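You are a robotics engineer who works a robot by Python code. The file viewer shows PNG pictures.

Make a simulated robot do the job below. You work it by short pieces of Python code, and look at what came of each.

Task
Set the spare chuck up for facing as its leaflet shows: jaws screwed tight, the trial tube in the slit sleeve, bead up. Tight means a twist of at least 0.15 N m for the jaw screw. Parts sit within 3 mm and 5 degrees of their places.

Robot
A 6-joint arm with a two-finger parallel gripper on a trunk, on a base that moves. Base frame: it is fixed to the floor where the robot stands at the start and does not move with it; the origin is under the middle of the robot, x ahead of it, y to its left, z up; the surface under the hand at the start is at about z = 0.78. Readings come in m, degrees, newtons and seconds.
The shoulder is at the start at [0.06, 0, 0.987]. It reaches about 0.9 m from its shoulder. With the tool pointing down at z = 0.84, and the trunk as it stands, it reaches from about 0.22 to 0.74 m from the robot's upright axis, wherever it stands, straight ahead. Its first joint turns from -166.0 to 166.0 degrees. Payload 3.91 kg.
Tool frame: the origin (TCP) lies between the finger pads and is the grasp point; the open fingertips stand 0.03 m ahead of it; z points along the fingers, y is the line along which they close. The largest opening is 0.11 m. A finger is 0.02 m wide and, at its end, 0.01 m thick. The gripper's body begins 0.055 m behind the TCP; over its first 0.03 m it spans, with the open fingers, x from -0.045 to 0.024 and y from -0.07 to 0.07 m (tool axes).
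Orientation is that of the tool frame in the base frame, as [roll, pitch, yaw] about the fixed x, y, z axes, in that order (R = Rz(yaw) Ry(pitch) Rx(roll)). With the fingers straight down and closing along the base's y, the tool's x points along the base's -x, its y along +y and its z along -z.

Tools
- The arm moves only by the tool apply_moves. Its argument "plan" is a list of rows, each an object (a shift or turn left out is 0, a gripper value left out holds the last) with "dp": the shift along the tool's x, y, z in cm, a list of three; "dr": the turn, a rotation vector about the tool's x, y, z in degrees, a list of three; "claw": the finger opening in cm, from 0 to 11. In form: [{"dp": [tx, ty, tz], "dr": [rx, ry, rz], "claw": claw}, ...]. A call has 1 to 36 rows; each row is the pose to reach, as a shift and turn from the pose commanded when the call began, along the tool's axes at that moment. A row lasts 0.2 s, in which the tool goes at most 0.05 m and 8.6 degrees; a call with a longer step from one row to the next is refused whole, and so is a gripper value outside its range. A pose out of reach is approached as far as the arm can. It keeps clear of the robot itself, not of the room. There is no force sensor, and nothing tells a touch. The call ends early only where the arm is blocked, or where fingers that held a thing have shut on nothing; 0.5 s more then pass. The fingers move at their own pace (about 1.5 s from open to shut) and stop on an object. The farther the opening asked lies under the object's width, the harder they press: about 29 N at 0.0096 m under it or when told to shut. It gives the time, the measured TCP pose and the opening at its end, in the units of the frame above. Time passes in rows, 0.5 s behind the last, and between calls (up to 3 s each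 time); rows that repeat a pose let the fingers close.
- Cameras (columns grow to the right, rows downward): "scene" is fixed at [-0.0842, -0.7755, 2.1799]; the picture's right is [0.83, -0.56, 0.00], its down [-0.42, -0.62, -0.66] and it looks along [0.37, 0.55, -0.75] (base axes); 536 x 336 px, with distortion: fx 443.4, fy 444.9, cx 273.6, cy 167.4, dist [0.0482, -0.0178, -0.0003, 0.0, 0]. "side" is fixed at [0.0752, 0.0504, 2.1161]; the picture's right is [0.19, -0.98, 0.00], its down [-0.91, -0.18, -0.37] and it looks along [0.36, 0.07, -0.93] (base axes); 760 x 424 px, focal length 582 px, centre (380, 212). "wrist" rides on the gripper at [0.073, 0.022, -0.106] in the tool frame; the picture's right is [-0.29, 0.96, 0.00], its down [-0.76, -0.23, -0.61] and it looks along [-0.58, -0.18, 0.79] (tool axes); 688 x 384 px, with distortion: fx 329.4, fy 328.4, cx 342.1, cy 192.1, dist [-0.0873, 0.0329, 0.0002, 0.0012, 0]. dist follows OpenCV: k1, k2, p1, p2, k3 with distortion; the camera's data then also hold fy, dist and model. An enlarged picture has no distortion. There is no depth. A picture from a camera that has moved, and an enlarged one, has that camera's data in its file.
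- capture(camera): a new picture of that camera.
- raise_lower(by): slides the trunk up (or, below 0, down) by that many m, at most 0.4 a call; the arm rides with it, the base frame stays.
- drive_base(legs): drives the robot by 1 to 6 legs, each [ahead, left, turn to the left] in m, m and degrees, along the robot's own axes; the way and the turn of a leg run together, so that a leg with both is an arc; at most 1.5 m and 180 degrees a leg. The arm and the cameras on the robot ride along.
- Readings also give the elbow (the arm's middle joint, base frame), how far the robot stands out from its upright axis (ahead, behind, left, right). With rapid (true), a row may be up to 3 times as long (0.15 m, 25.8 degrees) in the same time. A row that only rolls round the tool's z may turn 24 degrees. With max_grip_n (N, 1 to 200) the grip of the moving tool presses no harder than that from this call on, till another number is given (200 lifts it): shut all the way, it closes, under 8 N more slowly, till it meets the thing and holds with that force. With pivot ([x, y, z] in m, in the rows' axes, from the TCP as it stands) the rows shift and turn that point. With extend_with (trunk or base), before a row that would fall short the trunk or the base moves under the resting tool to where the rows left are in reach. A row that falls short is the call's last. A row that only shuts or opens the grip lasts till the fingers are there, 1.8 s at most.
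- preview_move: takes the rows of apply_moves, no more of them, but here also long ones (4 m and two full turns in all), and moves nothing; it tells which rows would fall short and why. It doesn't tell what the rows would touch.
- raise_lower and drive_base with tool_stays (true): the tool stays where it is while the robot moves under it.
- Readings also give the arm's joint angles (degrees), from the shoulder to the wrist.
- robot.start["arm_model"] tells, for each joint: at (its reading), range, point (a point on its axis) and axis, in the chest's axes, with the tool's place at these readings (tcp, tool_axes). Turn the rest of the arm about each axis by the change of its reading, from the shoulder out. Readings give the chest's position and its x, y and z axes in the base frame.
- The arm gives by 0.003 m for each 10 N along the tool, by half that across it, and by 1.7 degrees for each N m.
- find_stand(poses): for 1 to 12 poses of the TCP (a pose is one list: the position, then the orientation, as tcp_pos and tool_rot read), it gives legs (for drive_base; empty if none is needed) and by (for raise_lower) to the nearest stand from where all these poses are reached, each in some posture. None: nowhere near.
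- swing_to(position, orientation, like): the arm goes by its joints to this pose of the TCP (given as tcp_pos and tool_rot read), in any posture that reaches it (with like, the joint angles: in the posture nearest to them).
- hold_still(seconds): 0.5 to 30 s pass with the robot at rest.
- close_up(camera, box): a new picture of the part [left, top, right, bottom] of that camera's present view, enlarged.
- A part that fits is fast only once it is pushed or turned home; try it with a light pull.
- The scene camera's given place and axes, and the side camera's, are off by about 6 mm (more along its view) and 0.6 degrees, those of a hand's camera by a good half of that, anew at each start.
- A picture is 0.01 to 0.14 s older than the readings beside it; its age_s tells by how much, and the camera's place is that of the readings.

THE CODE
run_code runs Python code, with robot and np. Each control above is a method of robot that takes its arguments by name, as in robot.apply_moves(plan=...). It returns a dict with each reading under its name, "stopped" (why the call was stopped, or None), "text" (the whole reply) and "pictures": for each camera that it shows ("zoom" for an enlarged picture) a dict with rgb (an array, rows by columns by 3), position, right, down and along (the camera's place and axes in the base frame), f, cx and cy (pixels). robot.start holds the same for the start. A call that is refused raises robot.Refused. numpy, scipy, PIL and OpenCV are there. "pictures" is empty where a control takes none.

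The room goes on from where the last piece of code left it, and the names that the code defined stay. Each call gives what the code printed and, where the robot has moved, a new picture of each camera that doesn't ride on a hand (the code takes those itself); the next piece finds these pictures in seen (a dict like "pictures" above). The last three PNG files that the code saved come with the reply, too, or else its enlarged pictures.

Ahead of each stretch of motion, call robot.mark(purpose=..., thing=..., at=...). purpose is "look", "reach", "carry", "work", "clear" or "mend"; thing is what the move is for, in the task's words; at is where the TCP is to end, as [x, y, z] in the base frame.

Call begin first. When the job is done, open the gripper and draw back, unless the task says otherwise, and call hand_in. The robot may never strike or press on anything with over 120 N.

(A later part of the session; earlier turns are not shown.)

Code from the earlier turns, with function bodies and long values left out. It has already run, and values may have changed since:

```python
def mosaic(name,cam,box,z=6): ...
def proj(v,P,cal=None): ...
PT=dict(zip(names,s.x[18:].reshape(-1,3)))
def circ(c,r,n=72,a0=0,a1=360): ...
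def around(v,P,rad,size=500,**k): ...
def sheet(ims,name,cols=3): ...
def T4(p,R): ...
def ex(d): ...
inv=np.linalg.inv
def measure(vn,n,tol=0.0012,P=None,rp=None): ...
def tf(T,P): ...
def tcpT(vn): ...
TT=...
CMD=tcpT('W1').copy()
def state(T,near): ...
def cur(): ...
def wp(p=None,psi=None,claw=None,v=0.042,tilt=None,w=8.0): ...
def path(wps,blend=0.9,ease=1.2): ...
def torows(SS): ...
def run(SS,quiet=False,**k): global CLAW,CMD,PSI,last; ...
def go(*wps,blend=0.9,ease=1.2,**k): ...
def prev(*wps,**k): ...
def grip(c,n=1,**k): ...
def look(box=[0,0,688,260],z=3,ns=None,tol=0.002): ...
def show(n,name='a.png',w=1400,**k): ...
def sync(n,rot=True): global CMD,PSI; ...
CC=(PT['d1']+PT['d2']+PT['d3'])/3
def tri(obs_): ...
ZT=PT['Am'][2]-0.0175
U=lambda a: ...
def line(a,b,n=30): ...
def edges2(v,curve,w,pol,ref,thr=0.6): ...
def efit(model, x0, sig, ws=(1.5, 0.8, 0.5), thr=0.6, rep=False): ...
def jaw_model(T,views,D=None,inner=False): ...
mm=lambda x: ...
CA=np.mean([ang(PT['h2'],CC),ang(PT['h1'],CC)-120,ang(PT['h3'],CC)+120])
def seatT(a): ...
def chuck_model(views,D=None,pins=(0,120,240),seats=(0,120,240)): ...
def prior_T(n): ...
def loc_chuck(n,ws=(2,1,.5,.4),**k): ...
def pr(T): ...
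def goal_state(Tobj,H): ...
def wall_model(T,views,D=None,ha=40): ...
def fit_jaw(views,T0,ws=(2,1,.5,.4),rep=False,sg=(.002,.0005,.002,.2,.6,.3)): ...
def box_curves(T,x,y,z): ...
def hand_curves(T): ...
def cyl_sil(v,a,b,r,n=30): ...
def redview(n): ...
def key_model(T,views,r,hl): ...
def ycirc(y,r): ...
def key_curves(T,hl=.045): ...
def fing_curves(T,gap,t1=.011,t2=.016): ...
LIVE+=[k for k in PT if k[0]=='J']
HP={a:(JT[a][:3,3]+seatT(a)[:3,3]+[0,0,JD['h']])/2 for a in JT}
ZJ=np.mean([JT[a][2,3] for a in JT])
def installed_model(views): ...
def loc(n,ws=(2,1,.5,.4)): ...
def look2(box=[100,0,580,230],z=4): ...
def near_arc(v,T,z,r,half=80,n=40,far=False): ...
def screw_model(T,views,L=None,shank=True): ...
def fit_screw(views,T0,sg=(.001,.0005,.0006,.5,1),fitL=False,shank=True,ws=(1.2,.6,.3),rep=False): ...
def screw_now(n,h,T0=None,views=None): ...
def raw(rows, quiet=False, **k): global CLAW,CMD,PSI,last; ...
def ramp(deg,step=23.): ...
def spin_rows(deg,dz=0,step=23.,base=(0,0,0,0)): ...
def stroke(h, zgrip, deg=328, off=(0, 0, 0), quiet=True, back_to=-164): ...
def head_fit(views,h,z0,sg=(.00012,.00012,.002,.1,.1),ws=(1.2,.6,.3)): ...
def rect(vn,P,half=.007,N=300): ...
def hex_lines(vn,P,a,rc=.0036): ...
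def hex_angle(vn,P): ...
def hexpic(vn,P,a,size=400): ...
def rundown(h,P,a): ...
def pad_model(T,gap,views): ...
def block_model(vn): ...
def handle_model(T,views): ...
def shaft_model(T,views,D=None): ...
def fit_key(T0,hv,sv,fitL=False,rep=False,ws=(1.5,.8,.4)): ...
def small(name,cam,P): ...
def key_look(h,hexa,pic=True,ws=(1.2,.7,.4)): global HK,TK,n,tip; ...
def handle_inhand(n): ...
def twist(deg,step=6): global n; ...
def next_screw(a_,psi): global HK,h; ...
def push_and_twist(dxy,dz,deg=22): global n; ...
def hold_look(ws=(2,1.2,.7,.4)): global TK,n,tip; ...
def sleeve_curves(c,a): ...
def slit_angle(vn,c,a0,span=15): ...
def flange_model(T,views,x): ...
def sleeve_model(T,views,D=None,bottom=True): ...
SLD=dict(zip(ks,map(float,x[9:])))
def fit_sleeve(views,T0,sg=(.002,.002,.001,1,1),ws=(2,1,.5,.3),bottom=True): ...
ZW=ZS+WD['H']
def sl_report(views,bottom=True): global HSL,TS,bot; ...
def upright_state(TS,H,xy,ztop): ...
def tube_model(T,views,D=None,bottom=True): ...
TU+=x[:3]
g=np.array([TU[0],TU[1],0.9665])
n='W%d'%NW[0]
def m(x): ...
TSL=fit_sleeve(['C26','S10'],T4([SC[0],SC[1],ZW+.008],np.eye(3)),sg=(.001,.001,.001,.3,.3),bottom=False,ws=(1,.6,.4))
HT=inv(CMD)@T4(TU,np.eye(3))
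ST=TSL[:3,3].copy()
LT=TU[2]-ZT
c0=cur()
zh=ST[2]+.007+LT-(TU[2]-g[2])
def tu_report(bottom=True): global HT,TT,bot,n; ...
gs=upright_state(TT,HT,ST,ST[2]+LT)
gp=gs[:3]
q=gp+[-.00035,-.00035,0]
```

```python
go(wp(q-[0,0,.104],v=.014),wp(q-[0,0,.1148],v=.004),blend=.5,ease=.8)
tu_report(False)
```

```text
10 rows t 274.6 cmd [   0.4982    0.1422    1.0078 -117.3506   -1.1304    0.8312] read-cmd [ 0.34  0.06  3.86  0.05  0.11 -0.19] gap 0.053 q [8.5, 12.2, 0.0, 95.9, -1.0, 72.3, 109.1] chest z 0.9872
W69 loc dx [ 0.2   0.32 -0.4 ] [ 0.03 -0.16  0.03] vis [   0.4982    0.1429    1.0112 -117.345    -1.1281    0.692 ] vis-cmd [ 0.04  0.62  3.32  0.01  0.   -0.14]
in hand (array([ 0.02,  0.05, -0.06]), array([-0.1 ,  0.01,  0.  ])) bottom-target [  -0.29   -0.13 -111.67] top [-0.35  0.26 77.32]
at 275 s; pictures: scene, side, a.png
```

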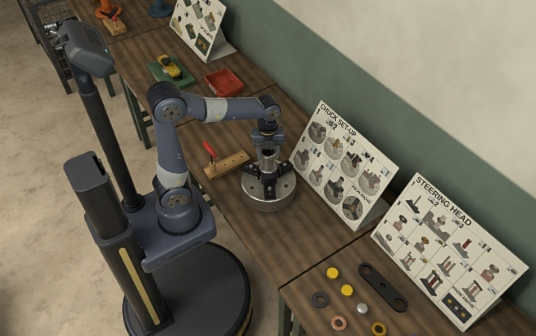

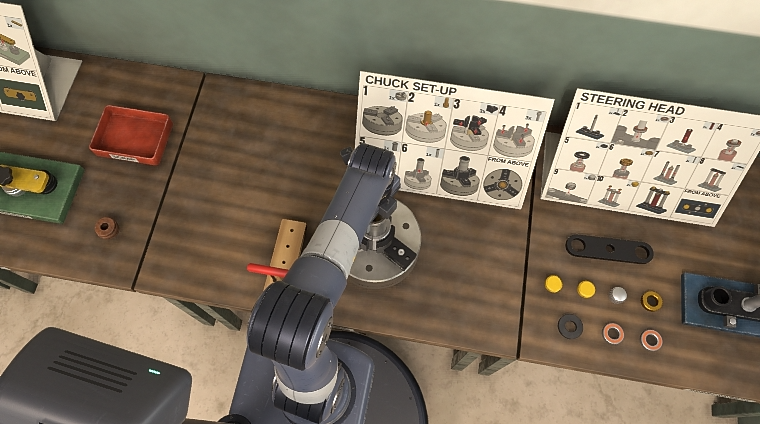

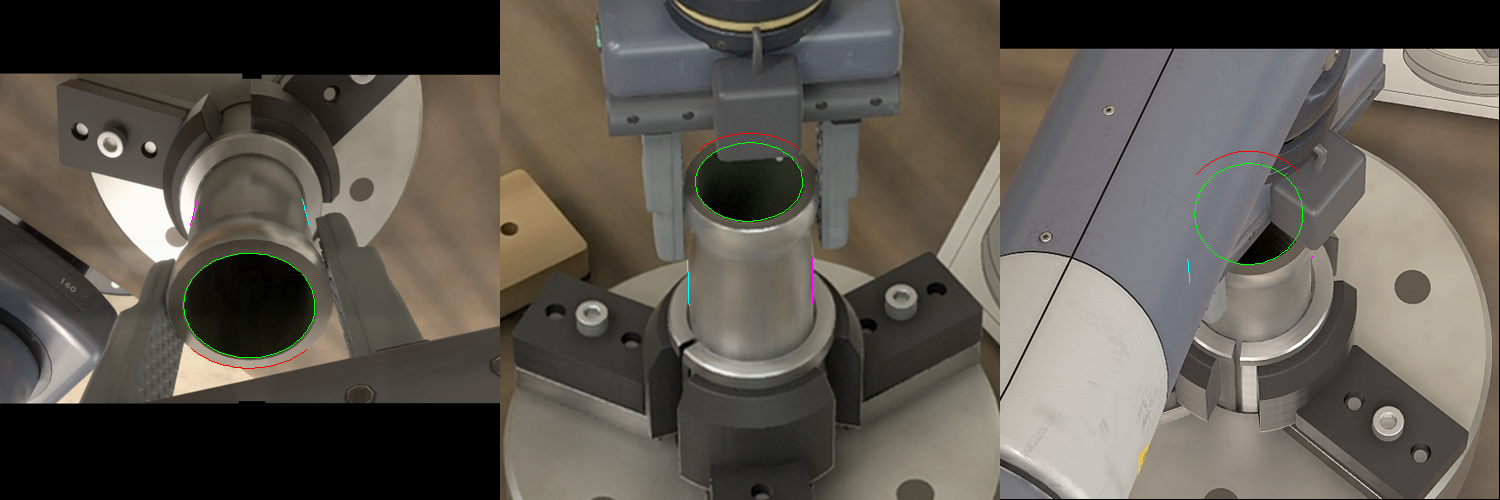

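```python
c0=cur()
robot.mark(purpose='clear',thing='trial tube',at=[0.45,0.30,1.15])
grip(7.5)
go(wp([c0[0],c0[1],1.10],None,9.5,v=.028,tilt=[0,0]),wp([.45,.30,1.15],None,11))
mosaic('C28','scene',[185,105,330,235]);mosaic('S12','side',[315,165,441,290]);vs=['C28','S12']
T0=T4([CC[0],CC[1],1.013],np.eye(3))
x,sd=efit(lambda x:tube_model(T0@ex(np.r_[x,0]),vs,bottom=False),np.zeros(5),[.001,.001,.002,.01,.01],(1.5,.8,.4));print('tube',x[:3]*1e3,np.degrees(x[3:]))
TSL=fit_sleeve(vs,TSL,sg=(.001,.001,.001,.3,.3),bottom=False,ws=(1,.6,.4));print('sleeve',(TSL[:3,3]-[CC[0],CC[1],ZW])*1e3,slit_angle('S12',TSL[:3,3],CA-180),CA-180)
for a_ in(0,120,240):
    P=head_fit(vs,HP[a_],ZJ+.008,sg=(.0003,.0003,.002,.1,.1));print(a_,(P-seatT(a_)[:3,3])*1e3)
for d_ in('d1','d2','d3'):
    u=measure('S12',d_);print(d_,None if u is None else u-proj('S12',PT[d_]))
sheet([around('S12',CC+[0,0,.05],.125,700,gamma=.75),around('C28',CC+[-.03,.05,.05],.19,700,gamma=.75)],'a.png')
```

```text
1 rows t 275.4 cmd [   0.4982    0.1422    1.0078 -117.3506   -1.1304    0.8312] read-cmd [ 0.04 -0.64  0.86 -0.06  0.43  0.21] gap 0.0751 q [8.6, 12.7, 0.0, 96.0, -0.9, 72.2, 108.9] chest z 0.9869
9 rows t 278.3 cmd [   0.45      0.3       1.15   -117.3506    0.       -0.    ] read-cmd [0.3  0.1  0.5  0.05 0.13 0.04] gap 0.1082 q [-18.3, 2.1, 0.0, 82.3, 0.2, 95.6, 135.5] chest z 0.9869
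tube [-0.3484  0.1251  0.3456] [0.0055 0.011 ]
sleeve [-0.1721 -0.1854  8.2649] -179.84499480388712 -179.2449948038863
0 [ 0.1231 -0.0103 25.7588]
120 [ 0.0092  0.033  25.6971]
240 [ 0.0054 -0.0819 25.7207]
d1 [-0.0108  0.0432]
d2 [-0.0078 -0.0245]
d3 [ 0.067  -0.0046]
at 278 s; pictures: scene, side, a.png
```

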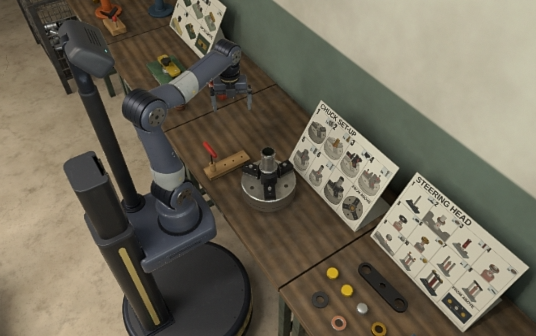

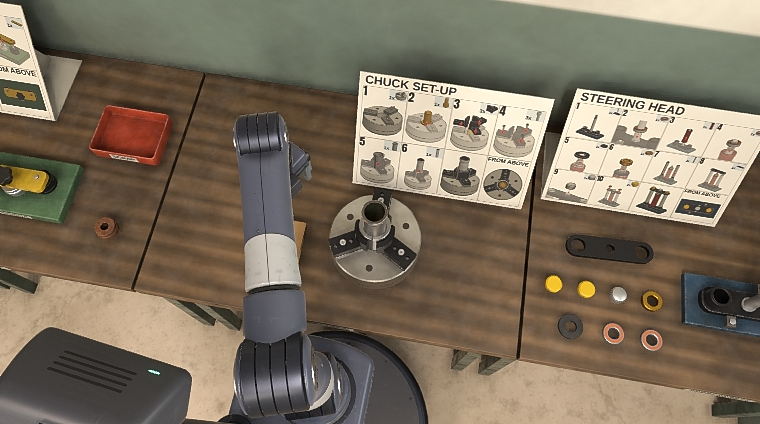

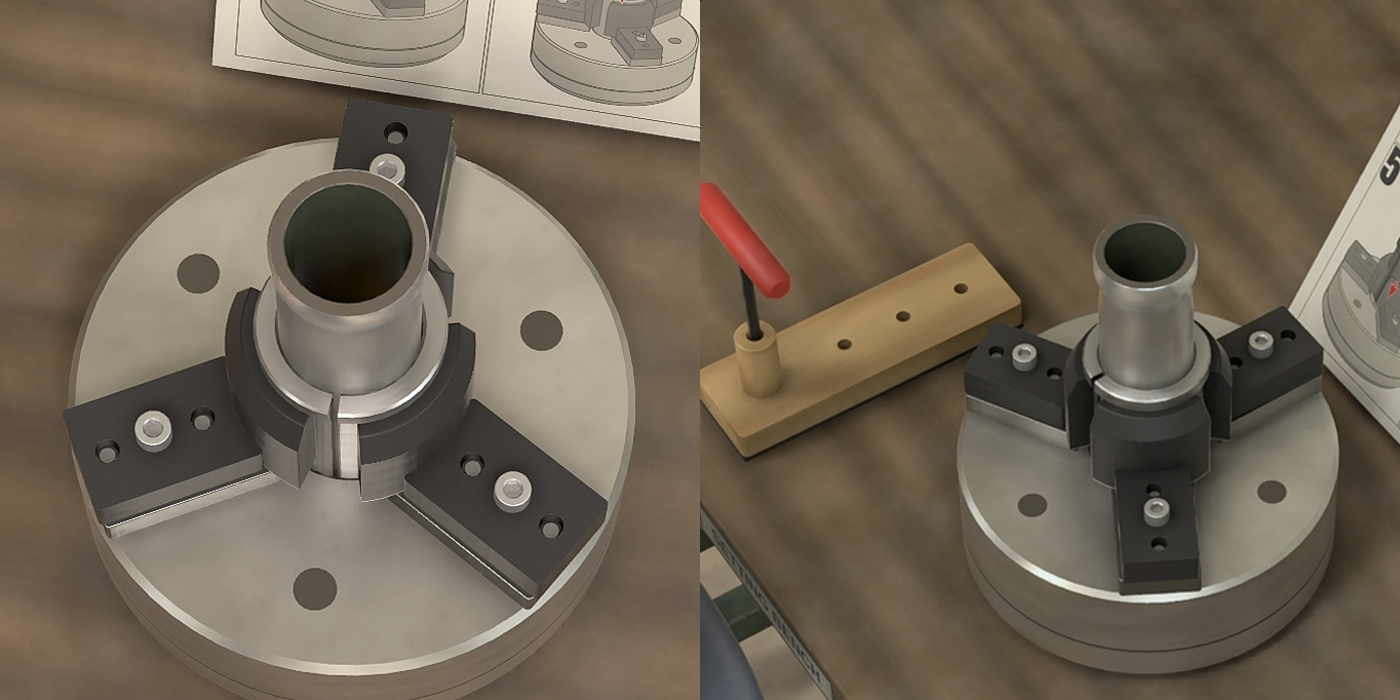

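Request:
hand_in()

```text
Handed in.
```

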